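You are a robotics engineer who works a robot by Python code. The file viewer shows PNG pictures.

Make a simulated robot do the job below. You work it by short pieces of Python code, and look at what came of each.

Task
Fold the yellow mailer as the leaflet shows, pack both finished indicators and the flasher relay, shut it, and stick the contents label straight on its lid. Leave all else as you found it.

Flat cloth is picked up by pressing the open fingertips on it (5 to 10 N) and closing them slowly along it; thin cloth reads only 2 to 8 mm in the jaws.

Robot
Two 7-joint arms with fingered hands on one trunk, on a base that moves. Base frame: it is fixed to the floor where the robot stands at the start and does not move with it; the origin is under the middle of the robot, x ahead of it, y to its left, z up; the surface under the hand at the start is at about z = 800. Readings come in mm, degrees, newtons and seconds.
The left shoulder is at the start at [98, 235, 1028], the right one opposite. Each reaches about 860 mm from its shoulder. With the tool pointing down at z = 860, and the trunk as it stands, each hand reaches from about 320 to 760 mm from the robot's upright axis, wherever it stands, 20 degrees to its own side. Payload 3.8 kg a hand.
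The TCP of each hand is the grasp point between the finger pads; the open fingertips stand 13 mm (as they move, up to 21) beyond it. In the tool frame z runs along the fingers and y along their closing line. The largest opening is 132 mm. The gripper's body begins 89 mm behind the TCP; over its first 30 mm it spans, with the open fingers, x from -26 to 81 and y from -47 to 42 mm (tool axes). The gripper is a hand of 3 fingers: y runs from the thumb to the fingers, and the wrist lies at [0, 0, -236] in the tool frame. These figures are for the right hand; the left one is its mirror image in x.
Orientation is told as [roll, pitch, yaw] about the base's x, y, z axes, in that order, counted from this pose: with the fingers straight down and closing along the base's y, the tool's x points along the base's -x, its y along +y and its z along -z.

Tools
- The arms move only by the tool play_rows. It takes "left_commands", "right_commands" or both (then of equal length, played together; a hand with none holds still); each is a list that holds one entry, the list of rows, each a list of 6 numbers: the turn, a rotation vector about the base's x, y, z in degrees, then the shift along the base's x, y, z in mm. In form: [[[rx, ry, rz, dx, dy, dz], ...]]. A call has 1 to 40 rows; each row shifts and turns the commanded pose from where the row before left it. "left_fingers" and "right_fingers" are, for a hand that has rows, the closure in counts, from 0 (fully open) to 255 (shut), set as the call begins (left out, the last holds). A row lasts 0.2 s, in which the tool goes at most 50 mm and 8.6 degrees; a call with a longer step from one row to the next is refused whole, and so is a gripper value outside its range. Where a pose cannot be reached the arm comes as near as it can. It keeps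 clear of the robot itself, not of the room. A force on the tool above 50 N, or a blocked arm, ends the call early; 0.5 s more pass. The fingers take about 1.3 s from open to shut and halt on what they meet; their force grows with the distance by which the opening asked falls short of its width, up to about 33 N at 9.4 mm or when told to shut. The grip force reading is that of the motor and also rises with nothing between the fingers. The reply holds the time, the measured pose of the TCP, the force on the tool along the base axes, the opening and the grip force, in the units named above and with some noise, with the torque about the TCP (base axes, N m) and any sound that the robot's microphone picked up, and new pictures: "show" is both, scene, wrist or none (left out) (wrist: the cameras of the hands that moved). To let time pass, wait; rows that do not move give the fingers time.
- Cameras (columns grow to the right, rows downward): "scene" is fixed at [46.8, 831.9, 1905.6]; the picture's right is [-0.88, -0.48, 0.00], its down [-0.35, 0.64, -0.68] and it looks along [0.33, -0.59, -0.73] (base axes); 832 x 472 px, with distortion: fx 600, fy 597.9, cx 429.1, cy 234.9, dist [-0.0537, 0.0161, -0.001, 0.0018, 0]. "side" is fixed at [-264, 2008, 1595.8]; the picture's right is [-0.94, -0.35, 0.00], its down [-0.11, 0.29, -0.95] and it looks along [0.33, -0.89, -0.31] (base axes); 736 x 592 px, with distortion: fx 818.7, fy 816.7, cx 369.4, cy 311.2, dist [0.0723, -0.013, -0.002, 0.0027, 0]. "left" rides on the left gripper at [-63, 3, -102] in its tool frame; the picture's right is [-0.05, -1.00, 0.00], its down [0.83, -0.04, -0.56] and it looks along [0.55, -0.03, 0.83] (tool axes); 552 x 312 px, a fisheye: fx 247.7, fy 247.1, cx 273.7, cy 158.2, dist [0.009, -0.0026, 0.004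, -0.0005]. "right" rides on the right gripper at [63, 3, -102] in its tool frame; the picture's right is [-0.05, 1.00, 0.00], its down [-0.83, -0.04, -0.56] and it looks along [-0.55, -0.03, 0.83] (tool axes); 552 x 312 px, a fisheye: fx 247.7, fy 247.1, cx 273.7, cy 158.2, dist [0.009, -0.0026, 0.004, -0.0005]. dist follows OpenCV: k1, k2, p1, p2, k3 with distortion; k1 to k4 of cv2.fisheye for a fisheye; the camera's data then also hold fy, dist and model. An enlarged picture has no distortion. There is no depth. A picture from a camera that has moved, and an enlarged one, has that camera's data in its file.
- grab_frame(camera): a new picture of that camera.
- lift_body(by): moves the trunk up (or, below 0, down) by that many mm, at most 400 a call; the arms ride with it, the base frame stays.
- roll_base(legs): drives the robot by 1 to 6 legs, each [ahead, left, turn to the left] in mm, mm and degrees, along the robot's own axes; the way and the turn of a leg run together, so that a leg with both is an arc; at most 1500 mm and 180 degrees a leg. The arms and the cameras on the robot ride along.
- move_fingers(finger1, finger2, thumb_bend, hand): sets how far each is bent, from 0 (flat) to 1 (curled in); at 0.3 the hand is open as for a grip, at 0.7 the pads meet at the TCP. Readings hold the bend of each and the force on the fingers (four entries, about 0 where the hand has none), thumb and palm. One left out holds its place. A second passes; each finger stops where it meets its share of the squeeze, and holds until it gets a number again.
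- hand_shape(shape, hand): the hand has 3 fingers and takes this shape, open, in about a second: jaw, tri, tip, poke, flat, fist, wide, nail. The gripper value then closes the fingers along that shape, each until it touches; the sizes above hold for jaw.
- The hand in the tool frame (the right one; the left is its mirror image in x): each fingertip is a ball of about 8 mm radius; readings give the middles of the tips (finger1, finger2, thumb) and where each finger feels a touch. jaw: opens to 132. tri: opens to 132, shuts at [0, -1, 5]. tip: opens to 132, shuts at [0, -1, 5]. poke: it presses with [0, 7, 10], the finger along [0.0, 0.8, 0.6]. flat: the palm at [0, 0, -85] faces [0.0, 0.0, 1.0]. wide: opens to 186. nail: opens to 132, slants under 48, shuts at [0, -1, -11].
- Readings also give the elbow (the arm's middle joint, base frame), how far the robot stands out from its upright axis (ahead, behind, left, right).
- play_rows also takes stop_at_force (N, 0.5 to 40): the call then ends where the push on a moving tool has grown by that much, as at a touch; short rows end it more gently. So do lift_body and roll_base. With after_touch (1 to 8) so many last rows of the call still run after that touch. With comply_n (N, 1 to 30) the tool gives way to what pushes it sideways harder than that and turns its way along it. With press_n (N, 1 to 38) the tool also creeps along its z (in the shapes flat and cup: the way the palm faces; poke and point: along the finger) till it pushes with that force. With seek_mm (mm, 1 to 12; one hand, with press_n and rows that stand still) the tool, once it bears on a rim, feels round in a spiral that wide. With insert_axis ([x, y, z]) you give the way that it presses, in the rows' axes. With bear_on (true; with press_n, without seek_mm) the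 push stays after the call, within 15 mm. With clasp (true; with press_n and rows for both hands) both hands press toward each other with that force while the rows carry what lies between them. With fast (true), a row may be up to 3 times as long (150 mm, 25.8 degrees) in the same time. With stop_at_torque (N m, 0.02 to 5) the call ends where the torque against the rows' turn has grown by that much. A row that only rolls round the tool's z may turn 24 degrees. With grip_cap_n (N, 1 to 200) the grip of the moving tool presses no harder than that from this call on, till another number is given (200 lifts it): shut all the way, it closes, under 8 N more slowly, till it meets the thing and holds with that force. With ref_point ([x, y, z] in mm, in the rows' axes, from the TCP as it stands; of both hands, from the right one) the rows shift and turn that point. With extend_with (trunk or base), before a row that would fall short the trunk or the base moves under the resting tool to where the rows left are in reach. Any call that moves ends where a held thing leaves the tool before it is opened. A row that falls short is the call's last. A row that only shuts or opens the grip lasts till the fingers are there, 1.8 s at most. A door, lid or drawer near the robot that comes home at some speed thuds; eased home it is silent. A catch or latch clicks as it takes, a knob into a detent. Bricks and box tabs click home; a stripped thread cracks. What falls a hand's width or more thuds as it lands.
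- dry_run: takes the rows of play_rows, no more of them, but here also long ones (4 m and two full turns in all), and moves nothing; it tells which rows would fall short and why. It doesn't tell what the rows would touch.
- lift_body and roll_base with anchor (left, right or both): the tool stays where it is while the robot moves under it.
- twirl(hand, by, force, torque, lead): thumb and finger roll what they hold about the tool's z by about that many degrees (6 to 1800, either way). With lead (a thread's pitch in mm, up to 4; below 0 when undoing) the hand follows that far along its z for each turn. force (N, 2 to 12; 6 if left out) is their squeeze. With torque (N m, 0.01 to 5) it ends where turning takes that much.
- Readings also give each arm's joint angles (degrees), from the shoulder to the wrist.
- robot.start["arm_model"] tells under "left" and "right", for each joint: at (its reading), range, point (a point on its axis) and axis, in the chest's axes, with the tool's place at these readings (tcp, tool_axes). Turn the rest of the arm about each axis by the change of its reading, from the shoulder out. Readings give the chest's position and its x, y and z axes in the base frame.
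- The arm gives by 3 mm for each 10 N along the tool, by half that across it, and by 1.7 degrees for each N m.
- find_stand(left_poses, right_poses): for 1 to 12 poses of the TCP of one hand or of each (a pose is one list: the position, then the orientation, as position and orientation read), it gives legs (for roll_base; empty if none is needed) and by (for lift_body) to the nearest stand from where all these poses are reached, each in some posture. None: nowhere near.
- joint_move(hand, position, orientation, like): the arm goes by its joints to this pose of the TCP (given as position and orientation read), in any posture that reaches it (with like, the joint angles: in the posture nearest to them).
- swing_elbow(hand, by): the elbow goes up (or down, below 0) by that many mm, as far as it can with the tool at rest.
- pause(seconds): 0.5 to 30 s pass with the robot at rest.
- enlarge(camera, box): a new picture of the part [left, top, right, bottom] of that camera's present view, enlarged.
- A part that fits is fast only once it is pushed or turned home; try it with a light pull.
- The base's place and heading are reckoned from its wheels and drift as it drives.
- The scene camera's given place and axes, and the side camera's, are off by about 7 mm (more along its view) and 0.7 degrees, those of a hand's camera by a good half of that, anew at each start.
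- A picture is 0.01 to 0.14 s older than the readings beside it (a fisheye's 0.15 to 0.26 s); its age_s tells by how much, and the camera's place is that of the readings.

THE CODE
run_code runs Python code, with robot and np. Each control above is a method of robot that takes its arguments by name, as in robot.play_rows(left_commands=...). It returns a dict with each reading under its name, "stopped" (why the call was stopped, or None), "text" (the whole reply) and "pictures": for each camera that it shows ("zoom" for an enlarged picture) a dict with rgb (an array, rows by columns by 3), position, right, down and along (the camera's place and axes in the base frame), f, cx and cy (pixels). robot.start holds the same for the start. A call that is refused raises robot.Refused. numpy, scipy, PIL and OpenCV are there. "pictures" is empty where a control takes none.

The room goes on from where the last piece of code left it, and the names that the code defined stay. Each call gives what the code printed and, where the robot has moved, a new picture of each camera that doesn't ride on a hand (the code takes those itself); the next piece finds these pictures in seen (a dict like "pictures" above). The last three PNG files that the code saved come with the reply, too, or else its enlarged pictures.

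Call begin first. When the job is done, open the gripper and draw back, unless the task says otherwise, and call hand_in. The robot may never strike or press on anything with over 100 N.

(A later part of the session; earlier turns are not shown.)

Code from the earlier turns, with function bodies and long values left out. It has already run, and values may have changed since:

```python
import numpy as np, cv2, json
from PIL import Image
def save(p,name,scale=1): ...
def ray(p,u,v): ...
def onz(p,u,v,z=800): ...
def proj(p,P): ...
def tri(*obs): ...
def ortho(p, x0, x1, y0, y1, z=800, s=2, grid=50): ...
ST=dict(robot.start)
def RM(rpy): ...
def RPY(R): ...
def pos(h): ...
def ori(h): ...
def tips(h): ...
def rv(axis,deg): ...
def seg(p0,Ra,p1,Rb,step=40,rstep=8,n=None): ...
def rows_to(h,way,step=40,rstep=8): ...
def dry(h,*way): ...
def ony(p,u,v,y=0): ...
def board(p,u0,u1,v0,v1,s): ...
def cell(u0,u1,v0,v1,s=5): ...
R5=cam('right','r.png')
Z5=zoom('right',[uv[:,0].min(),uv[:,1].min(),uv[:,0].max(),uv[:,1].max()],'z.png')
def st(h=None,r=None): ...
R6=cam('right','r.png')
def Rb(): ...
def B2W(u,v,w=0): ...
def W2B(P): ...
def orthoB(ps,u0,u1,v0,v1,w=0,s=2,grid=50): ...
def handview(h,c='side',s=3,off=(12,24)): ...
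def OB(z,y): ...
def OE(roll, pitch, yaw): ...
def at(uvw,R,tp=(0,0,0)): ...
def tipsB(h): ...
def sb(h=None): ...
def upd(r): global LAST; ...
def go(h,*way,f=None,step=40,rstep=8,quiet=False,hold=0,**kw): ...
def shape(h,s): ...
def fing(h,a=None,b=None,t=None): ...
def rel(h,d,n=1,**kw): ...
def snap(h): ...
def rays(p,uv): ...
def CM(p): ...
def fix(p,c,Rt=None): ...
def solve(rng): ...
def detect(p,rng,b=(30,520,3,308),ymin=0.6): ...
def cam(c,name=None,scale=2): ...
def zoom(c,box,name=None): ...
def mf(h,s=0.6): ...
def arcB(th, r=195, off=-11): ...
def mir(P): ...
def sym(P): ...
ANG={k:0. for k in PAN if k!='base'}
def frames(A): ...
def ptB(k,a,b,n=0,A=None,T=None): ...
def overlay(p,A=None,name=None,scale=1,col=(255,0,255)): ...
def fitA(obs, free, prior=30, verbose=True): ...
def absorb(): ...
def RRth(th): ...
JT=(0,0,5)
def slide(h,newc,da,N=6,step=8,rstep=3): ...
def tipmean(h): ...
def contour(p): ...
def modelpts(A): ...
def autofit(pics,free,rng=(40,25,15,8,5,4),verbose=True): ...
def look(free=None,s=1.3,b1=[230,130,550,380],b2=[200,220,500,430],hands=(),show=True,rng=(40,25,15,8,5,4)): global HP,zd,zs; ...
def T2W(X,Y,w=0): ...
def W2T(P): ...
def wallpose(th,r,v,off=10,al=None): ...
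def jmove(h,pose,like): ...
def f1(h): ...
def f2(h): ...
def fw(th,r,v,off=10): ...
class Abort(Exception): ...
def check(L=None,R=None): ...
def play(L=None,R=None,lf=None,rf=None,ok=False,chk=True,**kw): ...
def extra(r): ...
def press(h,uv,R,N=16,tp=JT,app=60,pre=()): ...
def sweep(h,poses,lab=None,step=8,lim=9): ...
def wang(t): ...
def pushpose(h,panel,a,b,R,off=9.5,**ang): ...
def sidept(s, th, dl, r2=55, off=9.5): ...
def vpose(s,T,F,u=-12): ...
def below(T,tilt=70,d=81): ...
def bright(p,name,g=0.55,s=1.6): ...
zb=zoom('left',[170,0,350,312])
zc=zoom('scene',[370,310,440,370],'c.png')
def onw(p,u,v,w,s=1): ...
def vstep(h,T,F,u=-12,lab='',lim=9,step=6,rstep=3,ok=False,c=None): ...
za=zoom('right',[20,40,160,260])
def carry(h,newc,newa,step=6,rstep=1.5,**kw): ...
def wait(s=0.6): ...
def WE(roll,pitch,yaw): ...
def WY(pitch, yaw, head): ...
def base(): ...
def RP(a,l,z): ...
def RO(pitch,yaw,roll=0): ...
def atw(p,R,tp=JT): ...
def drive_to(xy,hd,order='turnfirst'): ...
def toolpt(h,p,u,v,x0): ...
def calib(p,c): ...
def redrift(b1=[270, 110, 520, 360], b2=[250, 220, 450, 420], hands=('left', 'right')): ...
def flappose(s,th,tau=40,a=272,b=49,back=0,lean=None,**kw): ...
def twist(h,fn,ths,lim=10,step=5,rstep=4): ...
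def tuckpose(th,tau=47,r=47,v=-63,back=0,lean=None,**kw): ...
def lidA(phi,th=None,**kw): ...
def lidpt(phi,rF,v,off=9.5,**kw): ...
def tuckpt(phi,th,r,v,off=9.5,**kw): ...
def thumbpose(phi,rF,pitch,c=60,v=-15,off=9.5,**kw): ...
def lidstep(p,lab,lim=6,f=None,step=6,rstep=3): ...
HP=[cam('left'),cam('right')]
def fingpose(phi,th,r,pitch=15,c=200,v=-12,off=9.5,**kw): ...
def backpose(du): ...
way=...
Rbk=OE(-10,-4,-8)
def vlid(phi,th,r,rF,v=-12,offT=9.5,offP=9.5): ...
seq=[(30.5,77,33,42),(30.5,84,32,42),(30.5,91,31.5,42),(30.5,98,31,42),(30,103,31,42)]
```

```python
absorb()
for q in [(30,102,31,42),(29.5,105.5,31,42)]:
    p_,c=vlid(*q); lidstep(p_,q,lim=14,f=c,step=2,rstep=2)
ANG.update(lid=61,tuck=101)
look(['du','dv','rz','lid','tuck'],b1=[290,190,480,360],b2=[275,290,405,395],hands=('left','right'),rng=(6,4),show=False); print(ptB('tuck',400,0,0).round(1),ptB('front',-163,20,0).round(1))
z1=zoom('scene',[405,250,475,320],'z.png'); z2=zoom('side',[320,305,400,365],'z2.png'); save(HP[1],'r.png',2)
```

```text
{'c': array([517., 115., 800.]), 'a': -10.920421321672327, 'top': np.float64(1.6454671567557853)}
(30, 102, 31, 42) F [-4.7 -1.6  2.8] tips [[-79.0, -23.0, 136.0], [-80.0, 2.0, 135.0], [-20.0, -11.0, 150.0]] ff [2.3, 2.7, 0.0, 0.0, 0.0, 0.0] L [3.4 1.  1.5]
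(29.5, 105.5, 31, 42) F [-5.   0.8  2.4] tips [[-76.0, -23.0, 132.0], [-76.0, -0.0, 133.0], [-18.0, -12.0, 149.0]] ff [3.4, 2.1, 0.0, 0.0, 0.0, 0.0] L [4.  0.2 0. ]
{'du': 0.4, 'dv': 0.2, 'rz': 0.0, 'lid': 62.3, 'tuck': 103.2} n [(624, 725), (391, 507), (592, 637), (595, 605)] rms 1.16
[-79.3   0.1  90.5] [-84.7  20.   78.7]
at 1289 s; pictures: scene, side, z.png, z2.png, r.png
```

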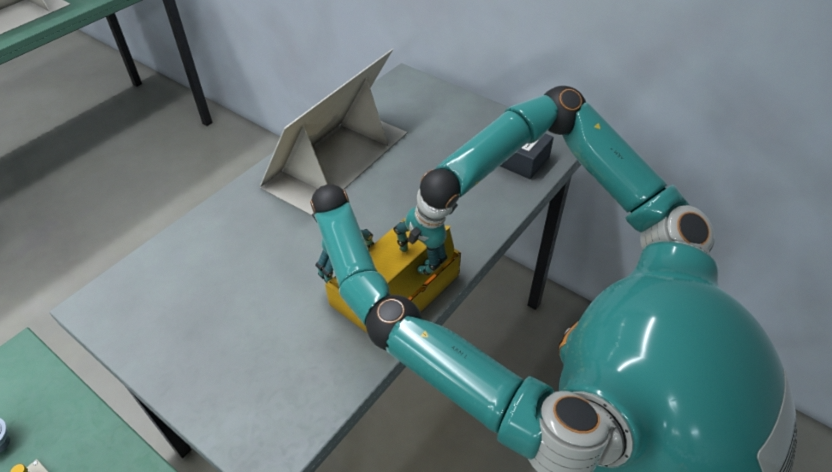

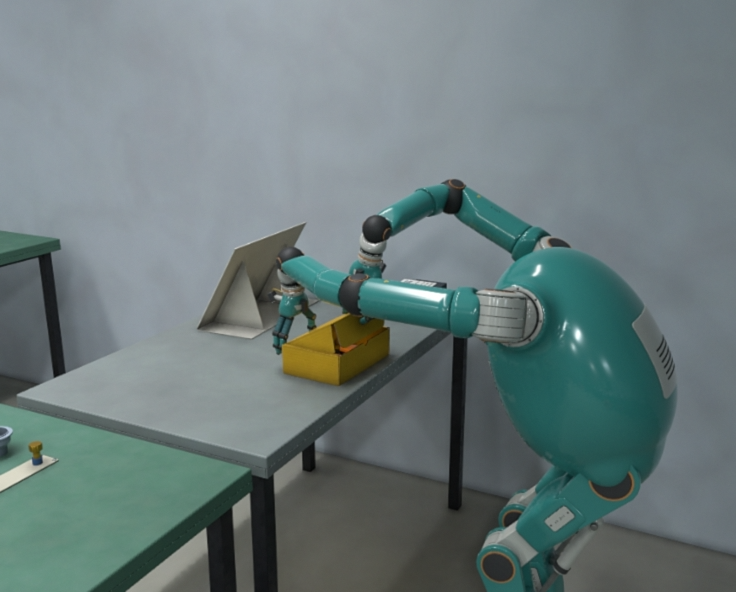

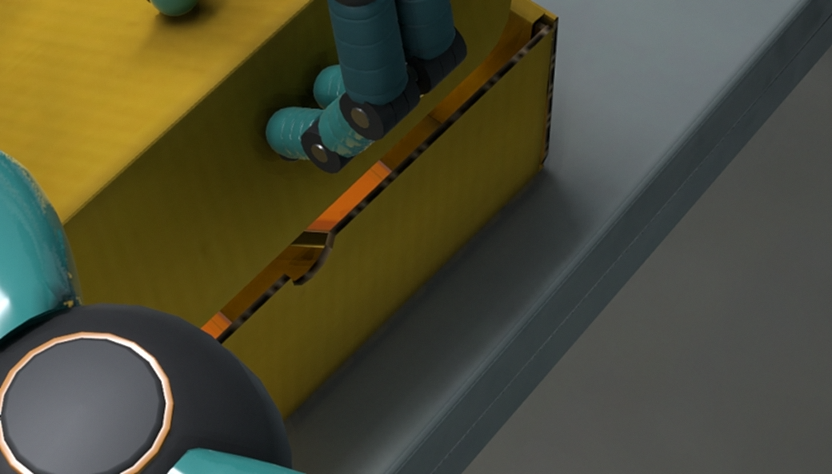

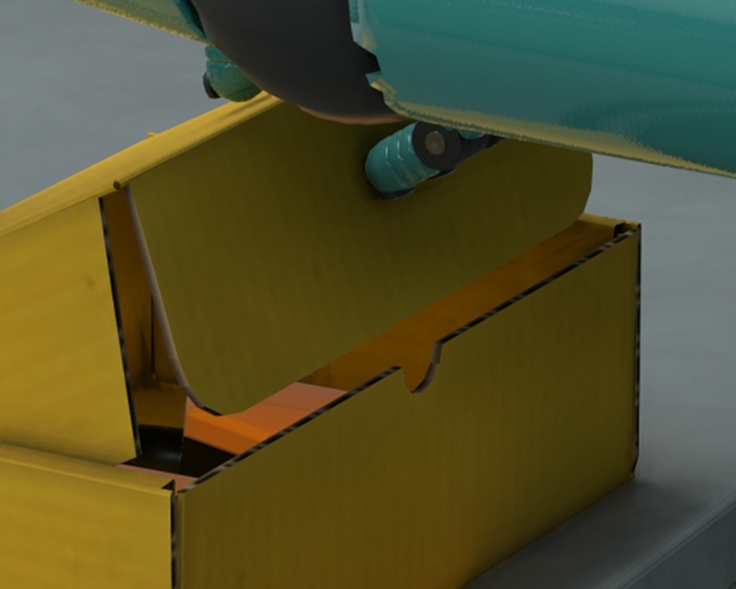

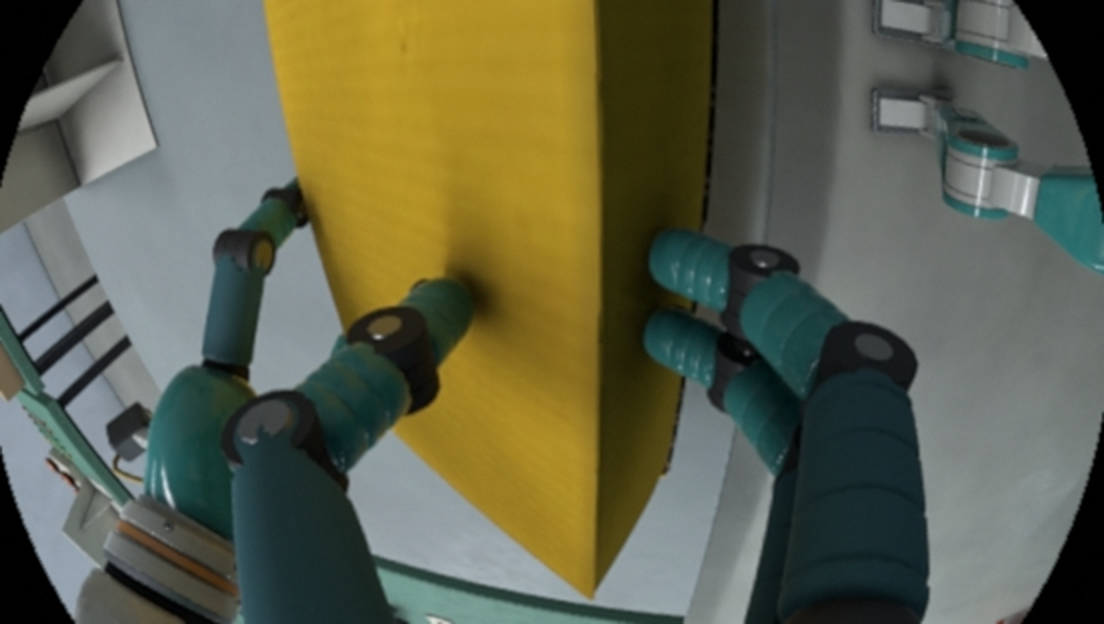

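```python
def line_uw(*obs):
    A=[];b=[]
    for p,pts in obs:
        for uv in pts:
            o,w=ray(p,*uv); o=W2B(o); w=Rb().T@w; n=np.array([w[2],-w[0]]); n/=np.linalg.norm(n); A.append(n); b.append(n@o[[0,2]])
    x=np.linalg.lstsq(np.array(A),np.array(b),rcond=None)[0]; return x.round(1),(np.array(A)@x-b).round(1)
print('tip',line_uw((z1,[(220,312),(379,162)]),(z2,[(250,407),(560,232)])))
print('wall inner top',line_uw((z1,[(232,322),(390,175)]),(z2,[(235,457),(560,268)])))
print(W2B(HP[1]['position']))
```

```text
tip (array([-79.9,  89.9]), array([ 0.2, -0.2,  0.2, -0.2]))
wall inner top (array([-80.1,  78.8]), array([ 0.5, -0.5, -0.1,  0.1]))
[-74.5 -76.2 239.2]
at 1289 s; pictures: none, as the robot has not moved
```

```python
def hinge_rows(h,deg,du=0,n=1):
    H=B2W(*ptB('lid',164,0,0)); axv=Rb()[:,1]; p=pos(h); rows=[]
    for i in range(n):
        q=H+rv(axv,-deg/n)@(p-H)+Rb()[:,0]*du/n; rows.append([*(axv*-deg/n),*(q-p)]); p=q
    return rows
def hstep(deg,du=0,n=2,lim=6,f=None):
    r=play(R=hinge_rows('right',deg,du,n),rf=f,stop_at_force=lim,ok=True); F=mf('right',0.6)
    print(deg,'F',F.round(1),'tips',tipsB('right').round(1).tolist(),'ff',ST['right_finger forces'],'L',(np.array(ST['left_mean force'] if 'left_mean force' in ST else ST['left_wrist_force'])@Rb()).round(1))
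print(np.round(hinge_rows('right',2,0,1),2))
hstep(1.5,1.0); hstep(1.5); 
z1=zoom('scene',[405,250,475,320],'z.png'); z2=zoom('side',[320,305,400,365],'z2.png'); pr=zoom('right',[300,0,420,260],'r.png')
```

```text
[[-0.4 -2.  -0.  -2.2  0.4 -4.7]]
1.5 F [-5.   0.9  2.4] tips [[-75.8, -23.5, 129.0], [-75.7, 0.1, 128.8], [-18.1, -11.4, 145.4]] ff [2.6, 2.9, 0.0, 0.1, 0.0, 0.0] L [ 3.7 -0.2  0.5]
1.5 F [-4.2 -0.3  2.4] tips [[-78.8, -23.3, 123.8], [-78.1, 1.5, 123.5], [-20.9, -11.2, 143.0]] ff [1.8, 2.9, 0.0, 0.0, 0.0, 0.1] L [3.6 0.4 0.3]
at 1292 s; pictures: scene, side, z.png, z2.png, r.png
```

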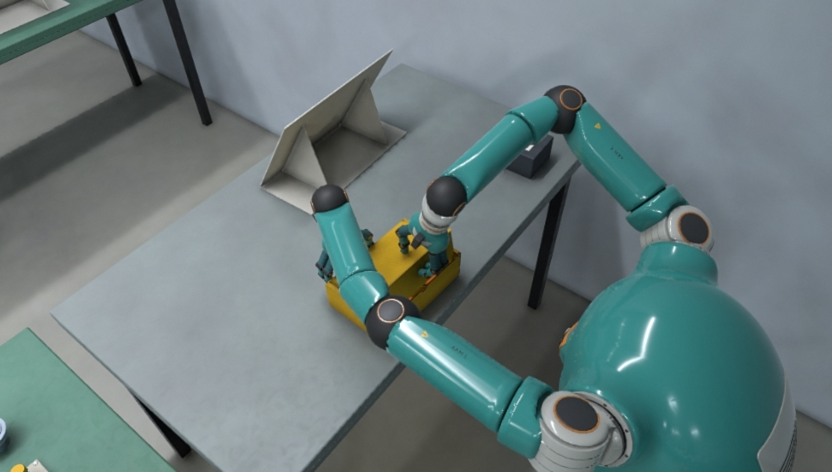

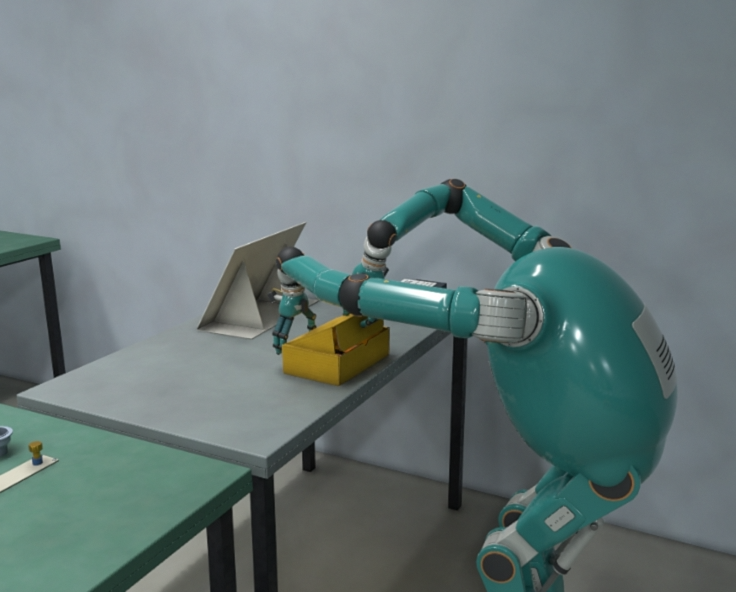

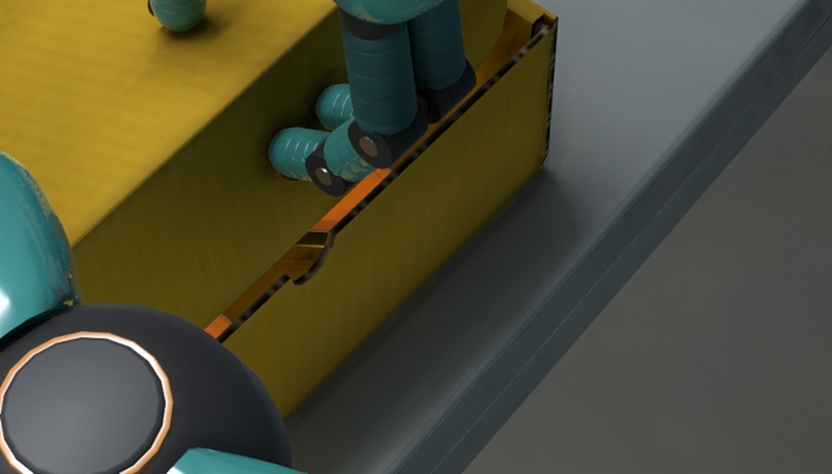

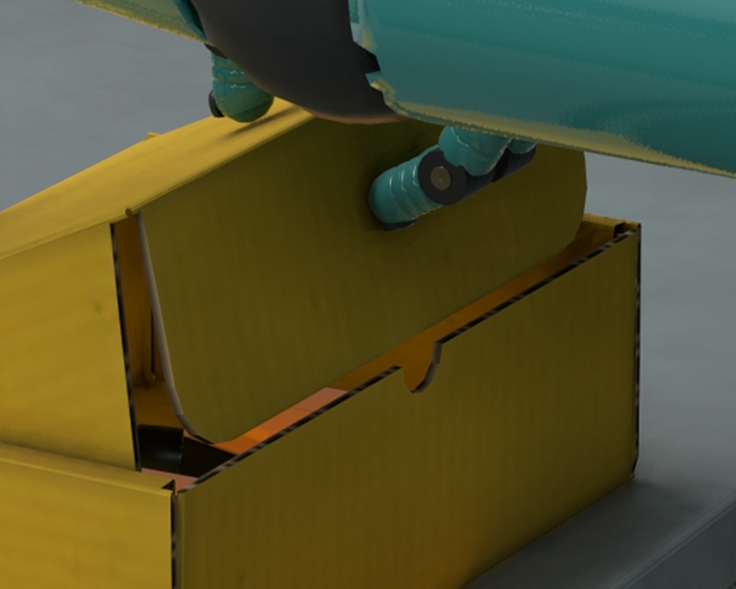

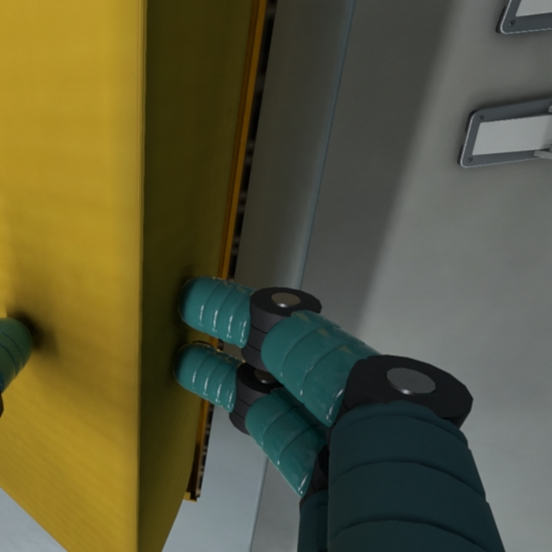

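```python
hstep(2.0,-0.5); hstep(2.0,-0.5); hstep(2.0,-1.0)
z1=zoom('scene',[405,250,475,320],'z.png'); z2=zoom('side',[320,305,400,365],'z2.png'); pr=cam('right','r.png')
```

```text
2.0 F [-4.6  0.1  2.3] tips [[-78.8, -23.4, 119.5], [-78.7, 0.7, 120.0], [-22.1, -10.9, 140.1]] ff [2.3, 2.2, 0.0, 0.0, 0.0, 0.1] L [3.4 0.  0.6]
2.0 F [-3.2  0.6  1.8] tips [[-82.0, -24.7, 113.5], [-82.0, -0.6, 114.0], [-26.0, -12.2, 135.9]] ff [1.9, 1.8, 0.1, 0.0, 0.1, 0.2] L [3.7 0.2 1. ]
2.0 F [-2.8  0.4  1.5] tips [[-84.0, -22.7, 106.9], [-83.8, 1.4, 107.4], [-28.7, -10.7, 131.4]] ff [1.5, 1.6, 0.0, 0.0, 0.0, 0.0] L [3.5 0.5 0.2]
at 1297 s; pictures: scene, side, z.png, z2.png, r.png
```

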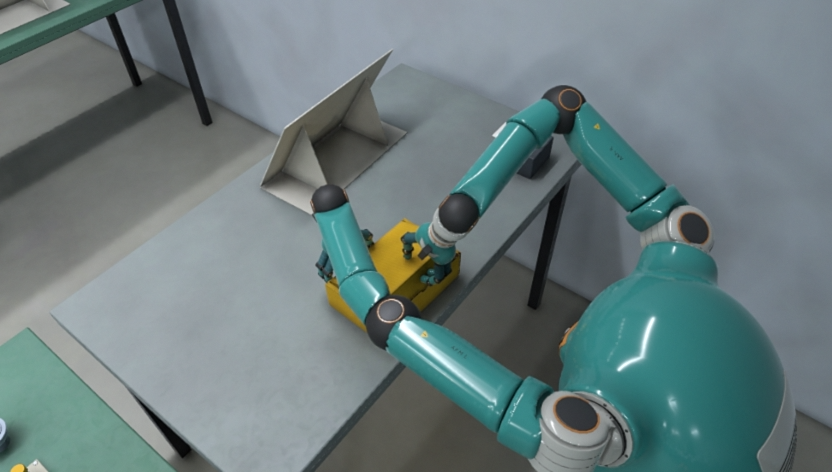

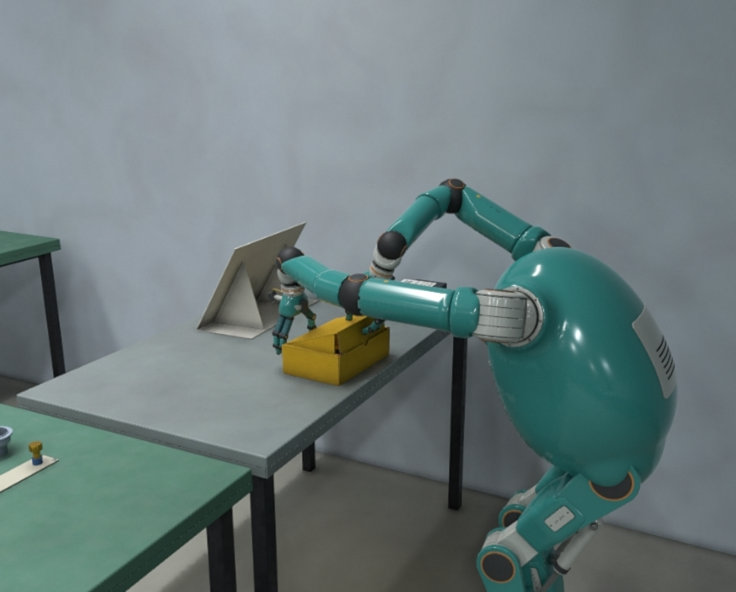

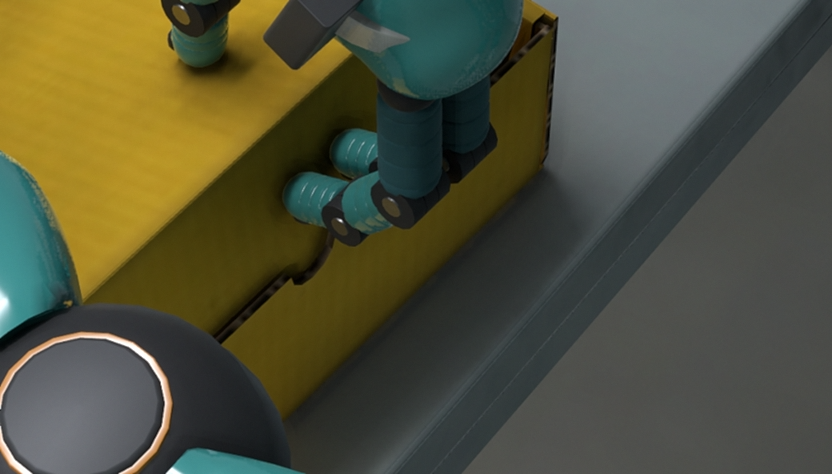

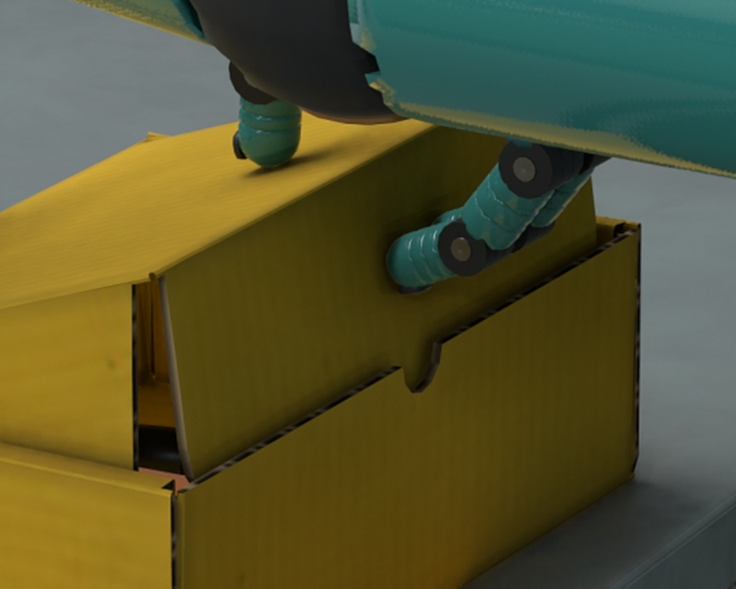

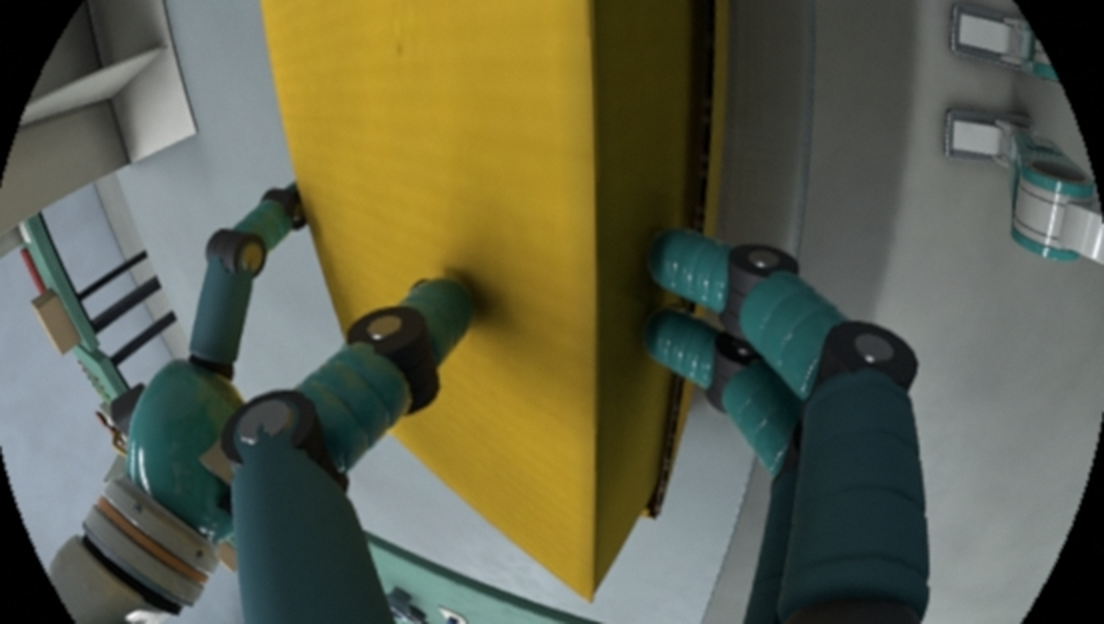

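```python
absorb()
tpt=np.array(ST['right_fingertips'][2]); T0=tipsB('right')[2].copy(); print(T0)
go('right',at(T0+[0,0,-1],OE(0,-10,90),tpt),at(T0+[-1,0,-3],OE(0,2,90),tpt),step=3,rstep=3,stop_at_force=6)
print(mf('right'),ST['right_finger forces'])
for ph in (14,10,6,3,1):
    lidstep(at(lidpt(ph,40,-12),OE(0,3,90),tpt),ph,lim=8,step=3)
z1=zoom('scene',[330,210,475,350],'z.png'); z2=zoom('side',[275,290,405,395],'z2.png'); pr=cam('right','r.png')
```

```text
{'c': array([517.4, 115.1, 800. ]), 'a': -10.89141273489424, 'top': np.float64(1.6454671567557853)}
[-29.1 -10.9 131.4]
R tcp [-60.4 -12.4 135. ] tips [-89.6 -24.7 130.5] [-89.4  -0.6 130.9] [-29.2 -12.3 129.5] F [1.1 0.4 2. ] ff [0.0, 0.1] [2.3, 0.0] J [135  43 -91  84 -67  84  73] el [-167 -288  391]
[1.1 0.4 2. ] [0.0, 0.0, 0.0, 0.0, 1.4, 0.1]
14 F [ 0.2 -0.   0.3] tips [[-94.0, -25.0, 123.0], [-94.0, -1.0, 123.0], [-35.0, -14.0, 121.0]] ff [0.0, 0.0, 0.1, 0.0, 0.1, 0.0] L [1.1 0.2 0.7]
10 F [0.4 0.4 0.6] tips [[-100.0, -23.0, 113.0], [-100.0, 1.0, 113.0], [-41.0, -10.0, 111.0]] ff [0.0, 0.0, 0.1, 0.1, 0.0, 0.0] L [-0.7  0.4  0.2]
6 F [-0.4 -0.3  1.1] tips [[-99.0, -24.0, 105.0], [-98.0, 0.0, 105.0], [-39.0, -12.0, 104.0]] ff [0.1, 0.0, 0.0, 0.0, 1.0, 0.1] L [-0.   0.1 -0.8]
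3 F [0.4 0.3 0.8] tips [[-100.0, -26.0, 99.0], [-99.0, -1.0, 100.0], [-40.0, -13.0, 98.0]] ff [0.0, 0.0, 0.0, 0.0, 1.0, 0.1] L [ 0.8  0.5 -0.3]
1 F [-0.3 -0.7  0.9] tips [[-105.0, -25.0, 95.0], [-104.0, -0.0, 95.0], [-45.0, -13.0, 93.0]] ff [0.1, 0.0, 0.0, 0.0, 0.4, 0.0] L [ 0.6 -0.1  0.1]
at 1307 s; pictures: scene, side, z.png, z2.png, r.png
```

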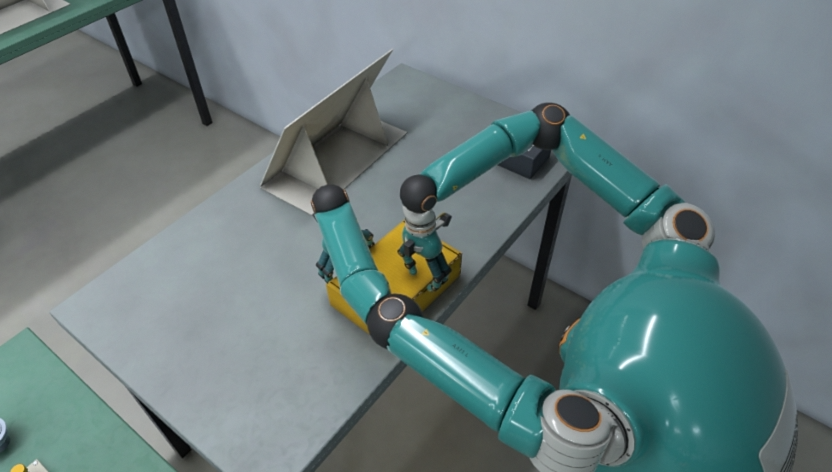

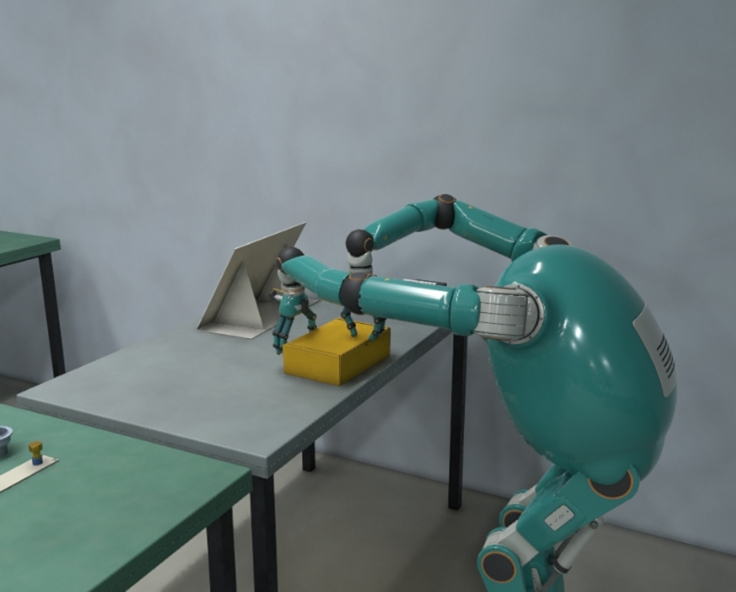

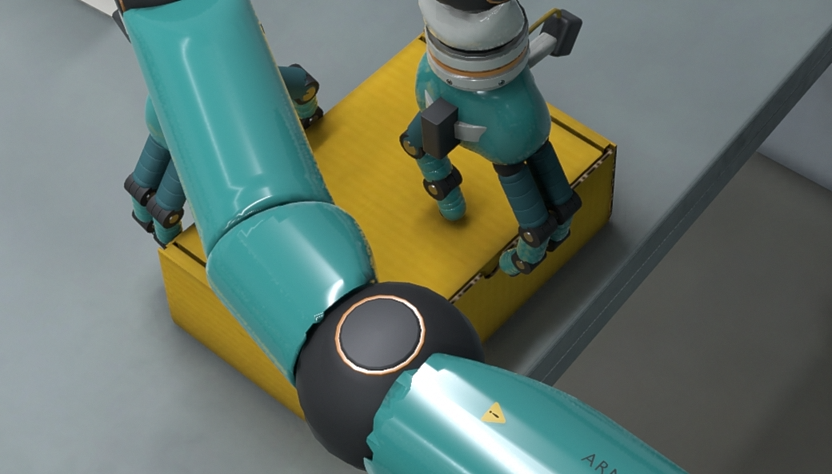

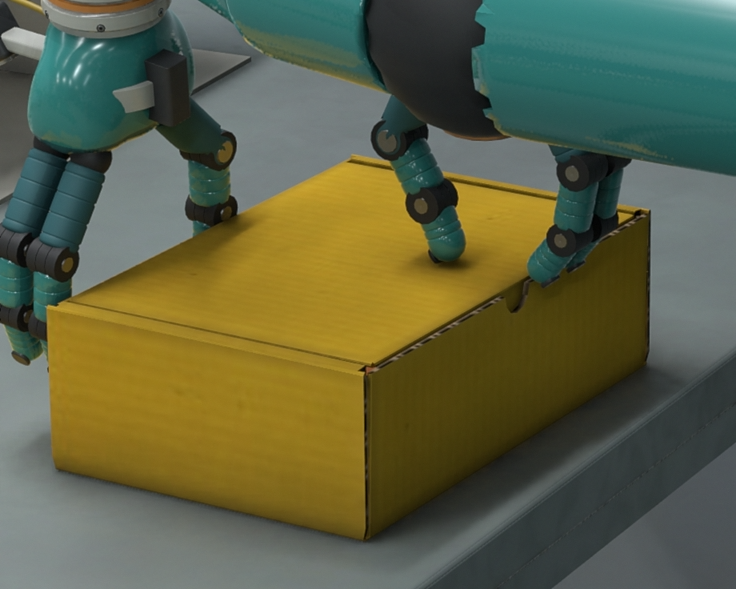

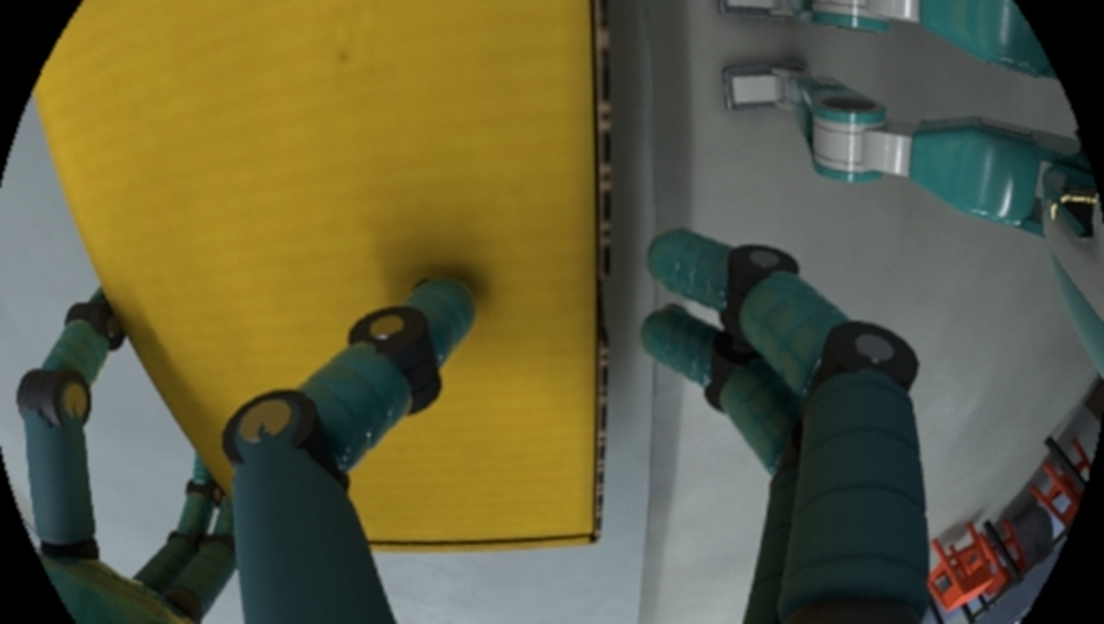

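```python
for i in range(4):
    r=rel('right',(0,0,-1.2),1,stop_at_force=4,ok=True,quiet=True); F=mf('right',0.5); print(tipsB('right')[2].round(1),F.round(1),ST['right_finger forces'])
    if F[2]>4: break
z2=zoom('side',[275,290,405,395],'z0.png')
rel('right',(0,0,40),8)
rel('left',(15,0,0),3)
wait(3.0)
z1=zoom('scene',[330,210,475,350],'z.png'); z2=zoom('side',[275,290,405,395],'z2.png')
```

```text
[-42.5 -10.2  90.6] [ 0.2 -0.1  0.9] [0.0, 0.0, 0.1, 0.1, 0.7, 0.0]
[-44.9 -11.5  89.8] [-0.1 -0.2  0.9] [0.0, 0.0, 0.1, 0.0, 1.0, 0.0]
[-43.9 -11.1  88.2] [-0.3 -0.3  1.1] [0.0, 0.0, 0.0, 0.1, 0.8, 0.1]
[-43.5 -11.2  88.1] [-0.  -0.5  2.4] [0.0, 0.1, 0.1, 0.0, 2.7, 0.0]
R tcp [-73.5 -10.9 133. ] tips [-102.9  -23.1  129.4] [-102.5    1.   129.7] [-43.2 -11.2 127.7] F [-0.3  0.4  0.7] ff [0.0, 0.0] [0.0, 0.0] J [134  43 -91  86 -66  84  74] el [-168 -292  396]
L tcp [113.4  43.3  58.3] tips [133.8  97.5  44.5] [108.3 101.1  43. ] [105.9 -15.6  64.1] F [0.  0.9 0.2] ff [0.1, 0.1] [0.0, 0.0] J [118  19 -68  18 -88  85 -78] el [-193  158  283]
at 1318 s; pictures: scene, side, z0.png, z.png, z2.png
```

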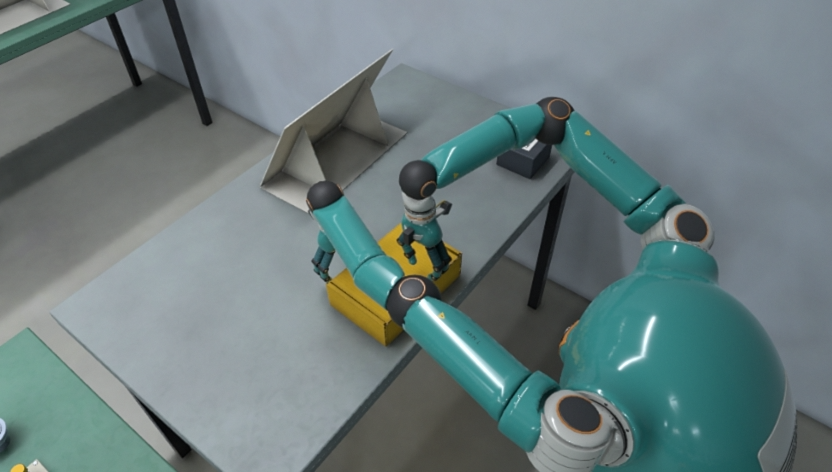

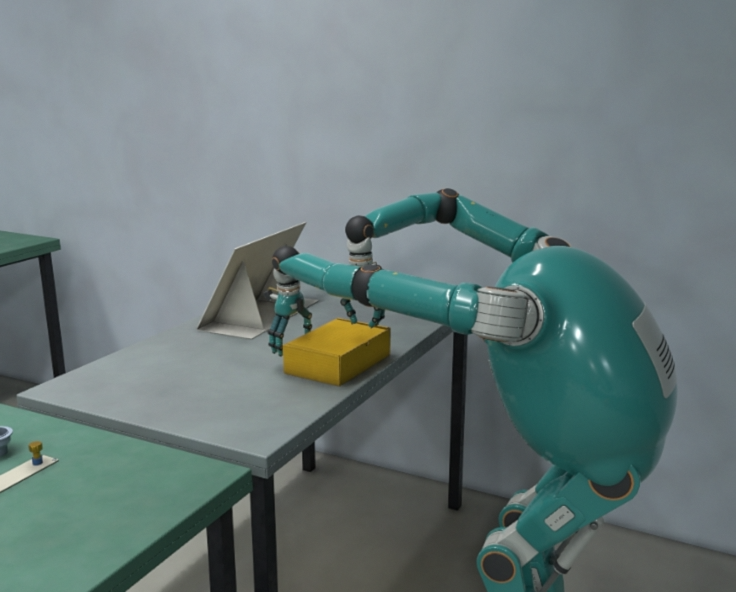

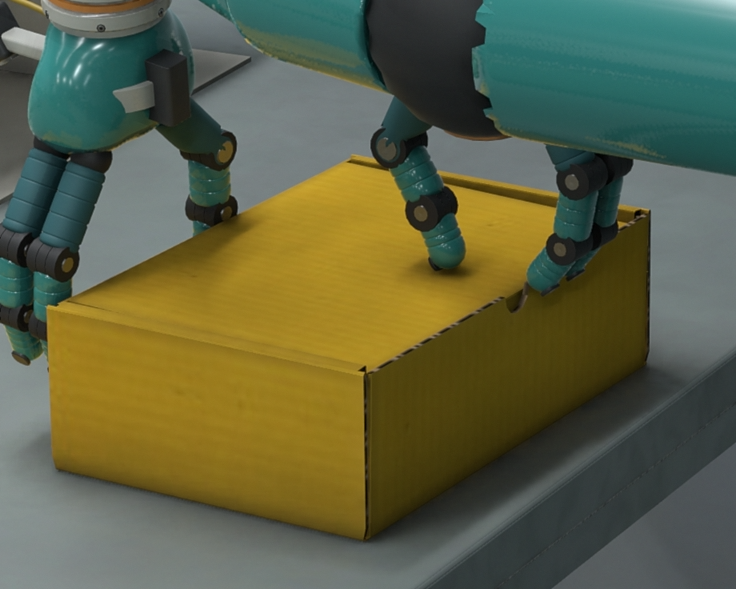

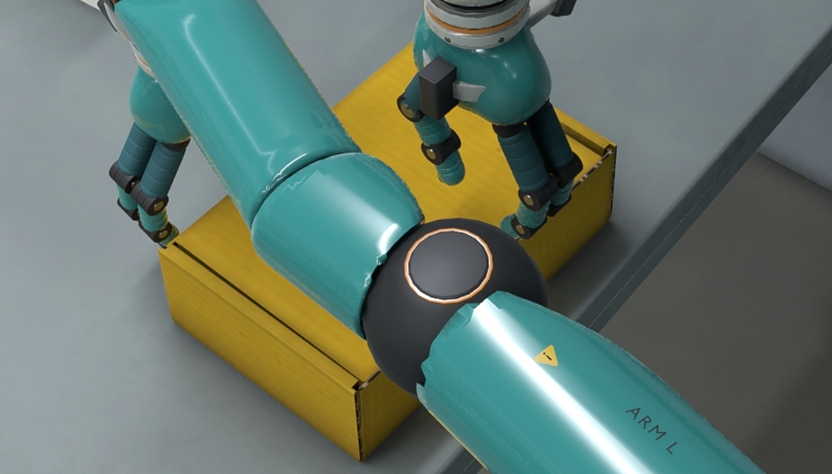

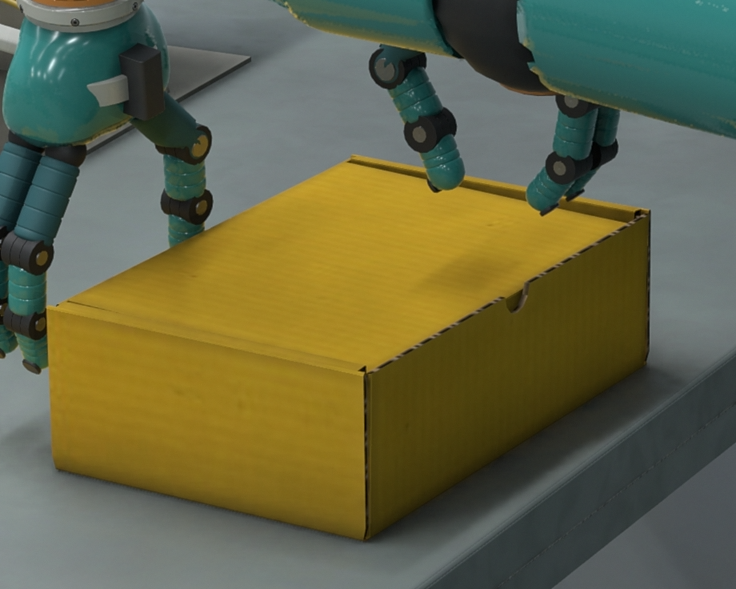

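```python
go('left',at((100,70,140),Rbk,JT),at((-40,250,220),OE(-10,-5,0),JT),step=25)
go('right',at((-90,-60,190),OE(0,0,110),JT),at((-150,-170,220),OE(0,0,170),JT),step=30)
wait(0.5)
ANG.update(lid=91.5,tuck=89)
look(['du','dv','rz'],b1=[290,190,480,360],b2=[260,280,410,400],hands=('left','right'),rng=(8,6,4),show=False)
z1=zoom('scene',[482,115,562,185],'z.png'); z2=zoom('side',[388,268,456,320],'z2.png')
import os,glob
print(os.getcwd(),[f for f in os.listdir('.') if not f[0].isdigit()][:80], len(os.listdir('.')))
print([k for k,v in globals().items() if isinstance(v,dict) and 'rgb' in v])
```

```text
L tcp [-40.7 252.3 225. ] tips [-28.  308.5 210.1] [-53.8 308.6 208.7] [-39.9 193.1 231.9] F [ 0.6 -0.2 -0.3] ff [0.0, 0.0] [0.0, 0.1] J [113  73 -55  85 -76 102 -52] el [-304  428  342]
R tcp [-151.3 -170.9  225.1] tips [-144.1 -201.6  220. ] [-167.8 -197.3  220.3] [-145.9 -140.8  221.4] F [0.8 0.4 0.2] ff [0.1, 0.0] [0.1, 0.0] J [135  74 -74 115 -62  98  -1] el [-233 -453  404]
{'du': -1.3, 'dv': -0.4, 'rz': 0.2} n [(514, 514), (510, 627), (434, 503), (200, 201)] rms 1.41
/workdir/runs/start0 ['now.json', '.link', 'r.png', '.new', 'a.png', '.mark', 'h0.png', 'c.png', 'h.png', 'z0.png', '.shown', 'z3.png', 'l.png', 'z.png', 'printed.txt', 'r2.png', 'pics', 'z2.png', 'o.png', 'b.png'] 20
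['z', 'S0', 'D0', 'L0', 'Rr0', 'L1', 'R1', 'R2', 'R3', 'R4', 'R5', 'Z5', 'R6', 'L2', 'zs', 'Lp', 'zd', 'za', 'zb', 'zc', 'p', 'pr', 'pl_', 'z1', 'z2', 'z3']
at 1324 s; pictures: scene, side, z.png, z2.png
```

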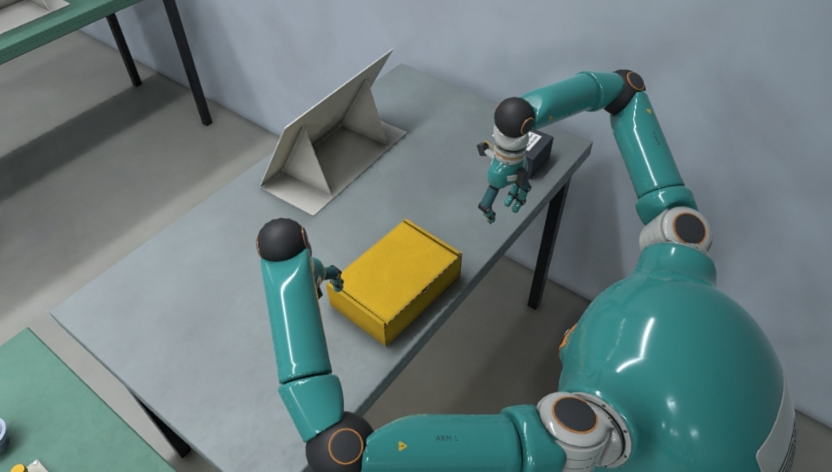

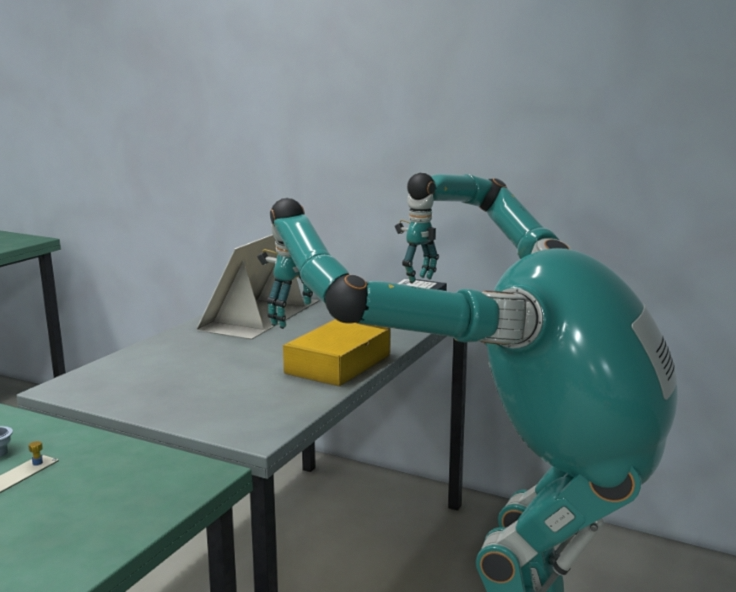

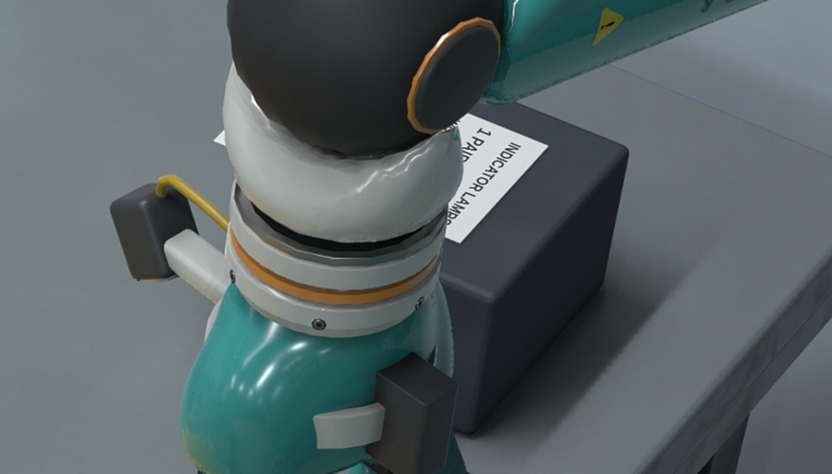

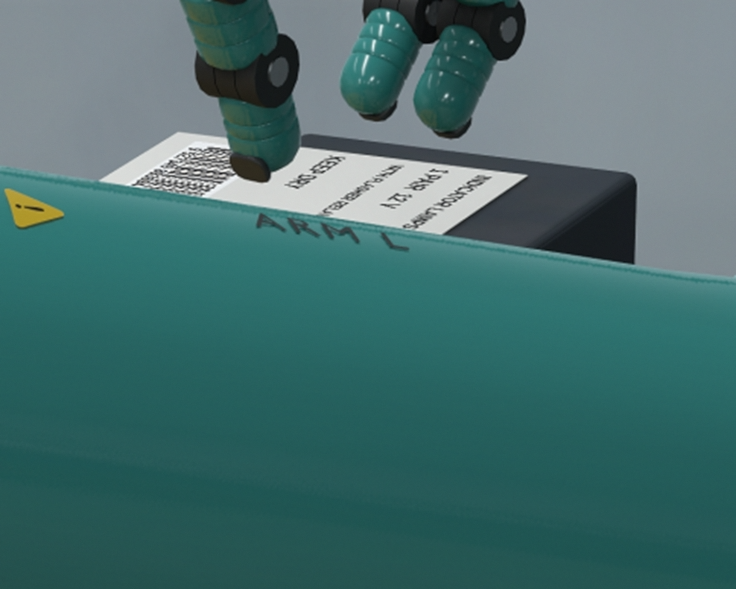

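```python
absorb()
L=rows_to('left',[at((-120,330,300),OE(-10,-5,0),JT)],30,8); R_=rows_to('right',[at((-60,-20,200),OE(0,0,180),JT)],30,8)
play(L=L,R=R_); sb()
z1=zoom('scene',[482,115,562,185],'z.png'); z2=zoom('side',[388,268,456,320],'z2.png')
ims=[Image.fromarray(np.ascontiguousarray(q['rgb'])) for q in (Z5,R5,R6,za,zb,zc)]
print([i.size for i in ims])
W=Image.new('RGB',(1700,1000)); 
for i,im in enumerate(ims): W.paste(im.resize((560,int(560*im.size[1]/im.size[0]))),((i%3)*565,(i//3)*500))
W.save('a.png')
```

```text
{'c': array([516., 115., 800.]), 'a': -10.718203730589115, 'top': np.float64(1.6454671567557853)}
L tcp [-121.4  329.4  305.2] tips [-108.4  385.5  290.4] [-134.1  385.7  288.9] [-121.1  270.1  312. ] F [ 0.4 -0.4  1.3] ff [0.0, 0.0] [0.0, 0.0] J [120  88 -53  88 -67 113 -57] el [-370  468  368]
R tcp [-61.1 -19.1 204.9] tips [-48.8 -48.2 199.7] [-72.9 -47.9 200.2] [-60.9  11.5 201.2] F [ 0.7 -1.1  1.2] ff [0.1, 0.0] [0.0, 0.1] J [134  44 -78  82 -70  98 -16] el [-167 -292  395]
[(552, 552), (552, 312), (552, 312), (552, 552), (552, 552), (832, 474)]
at 1326 s; pictures: scene, side, z.png, z2.png, a.png
```

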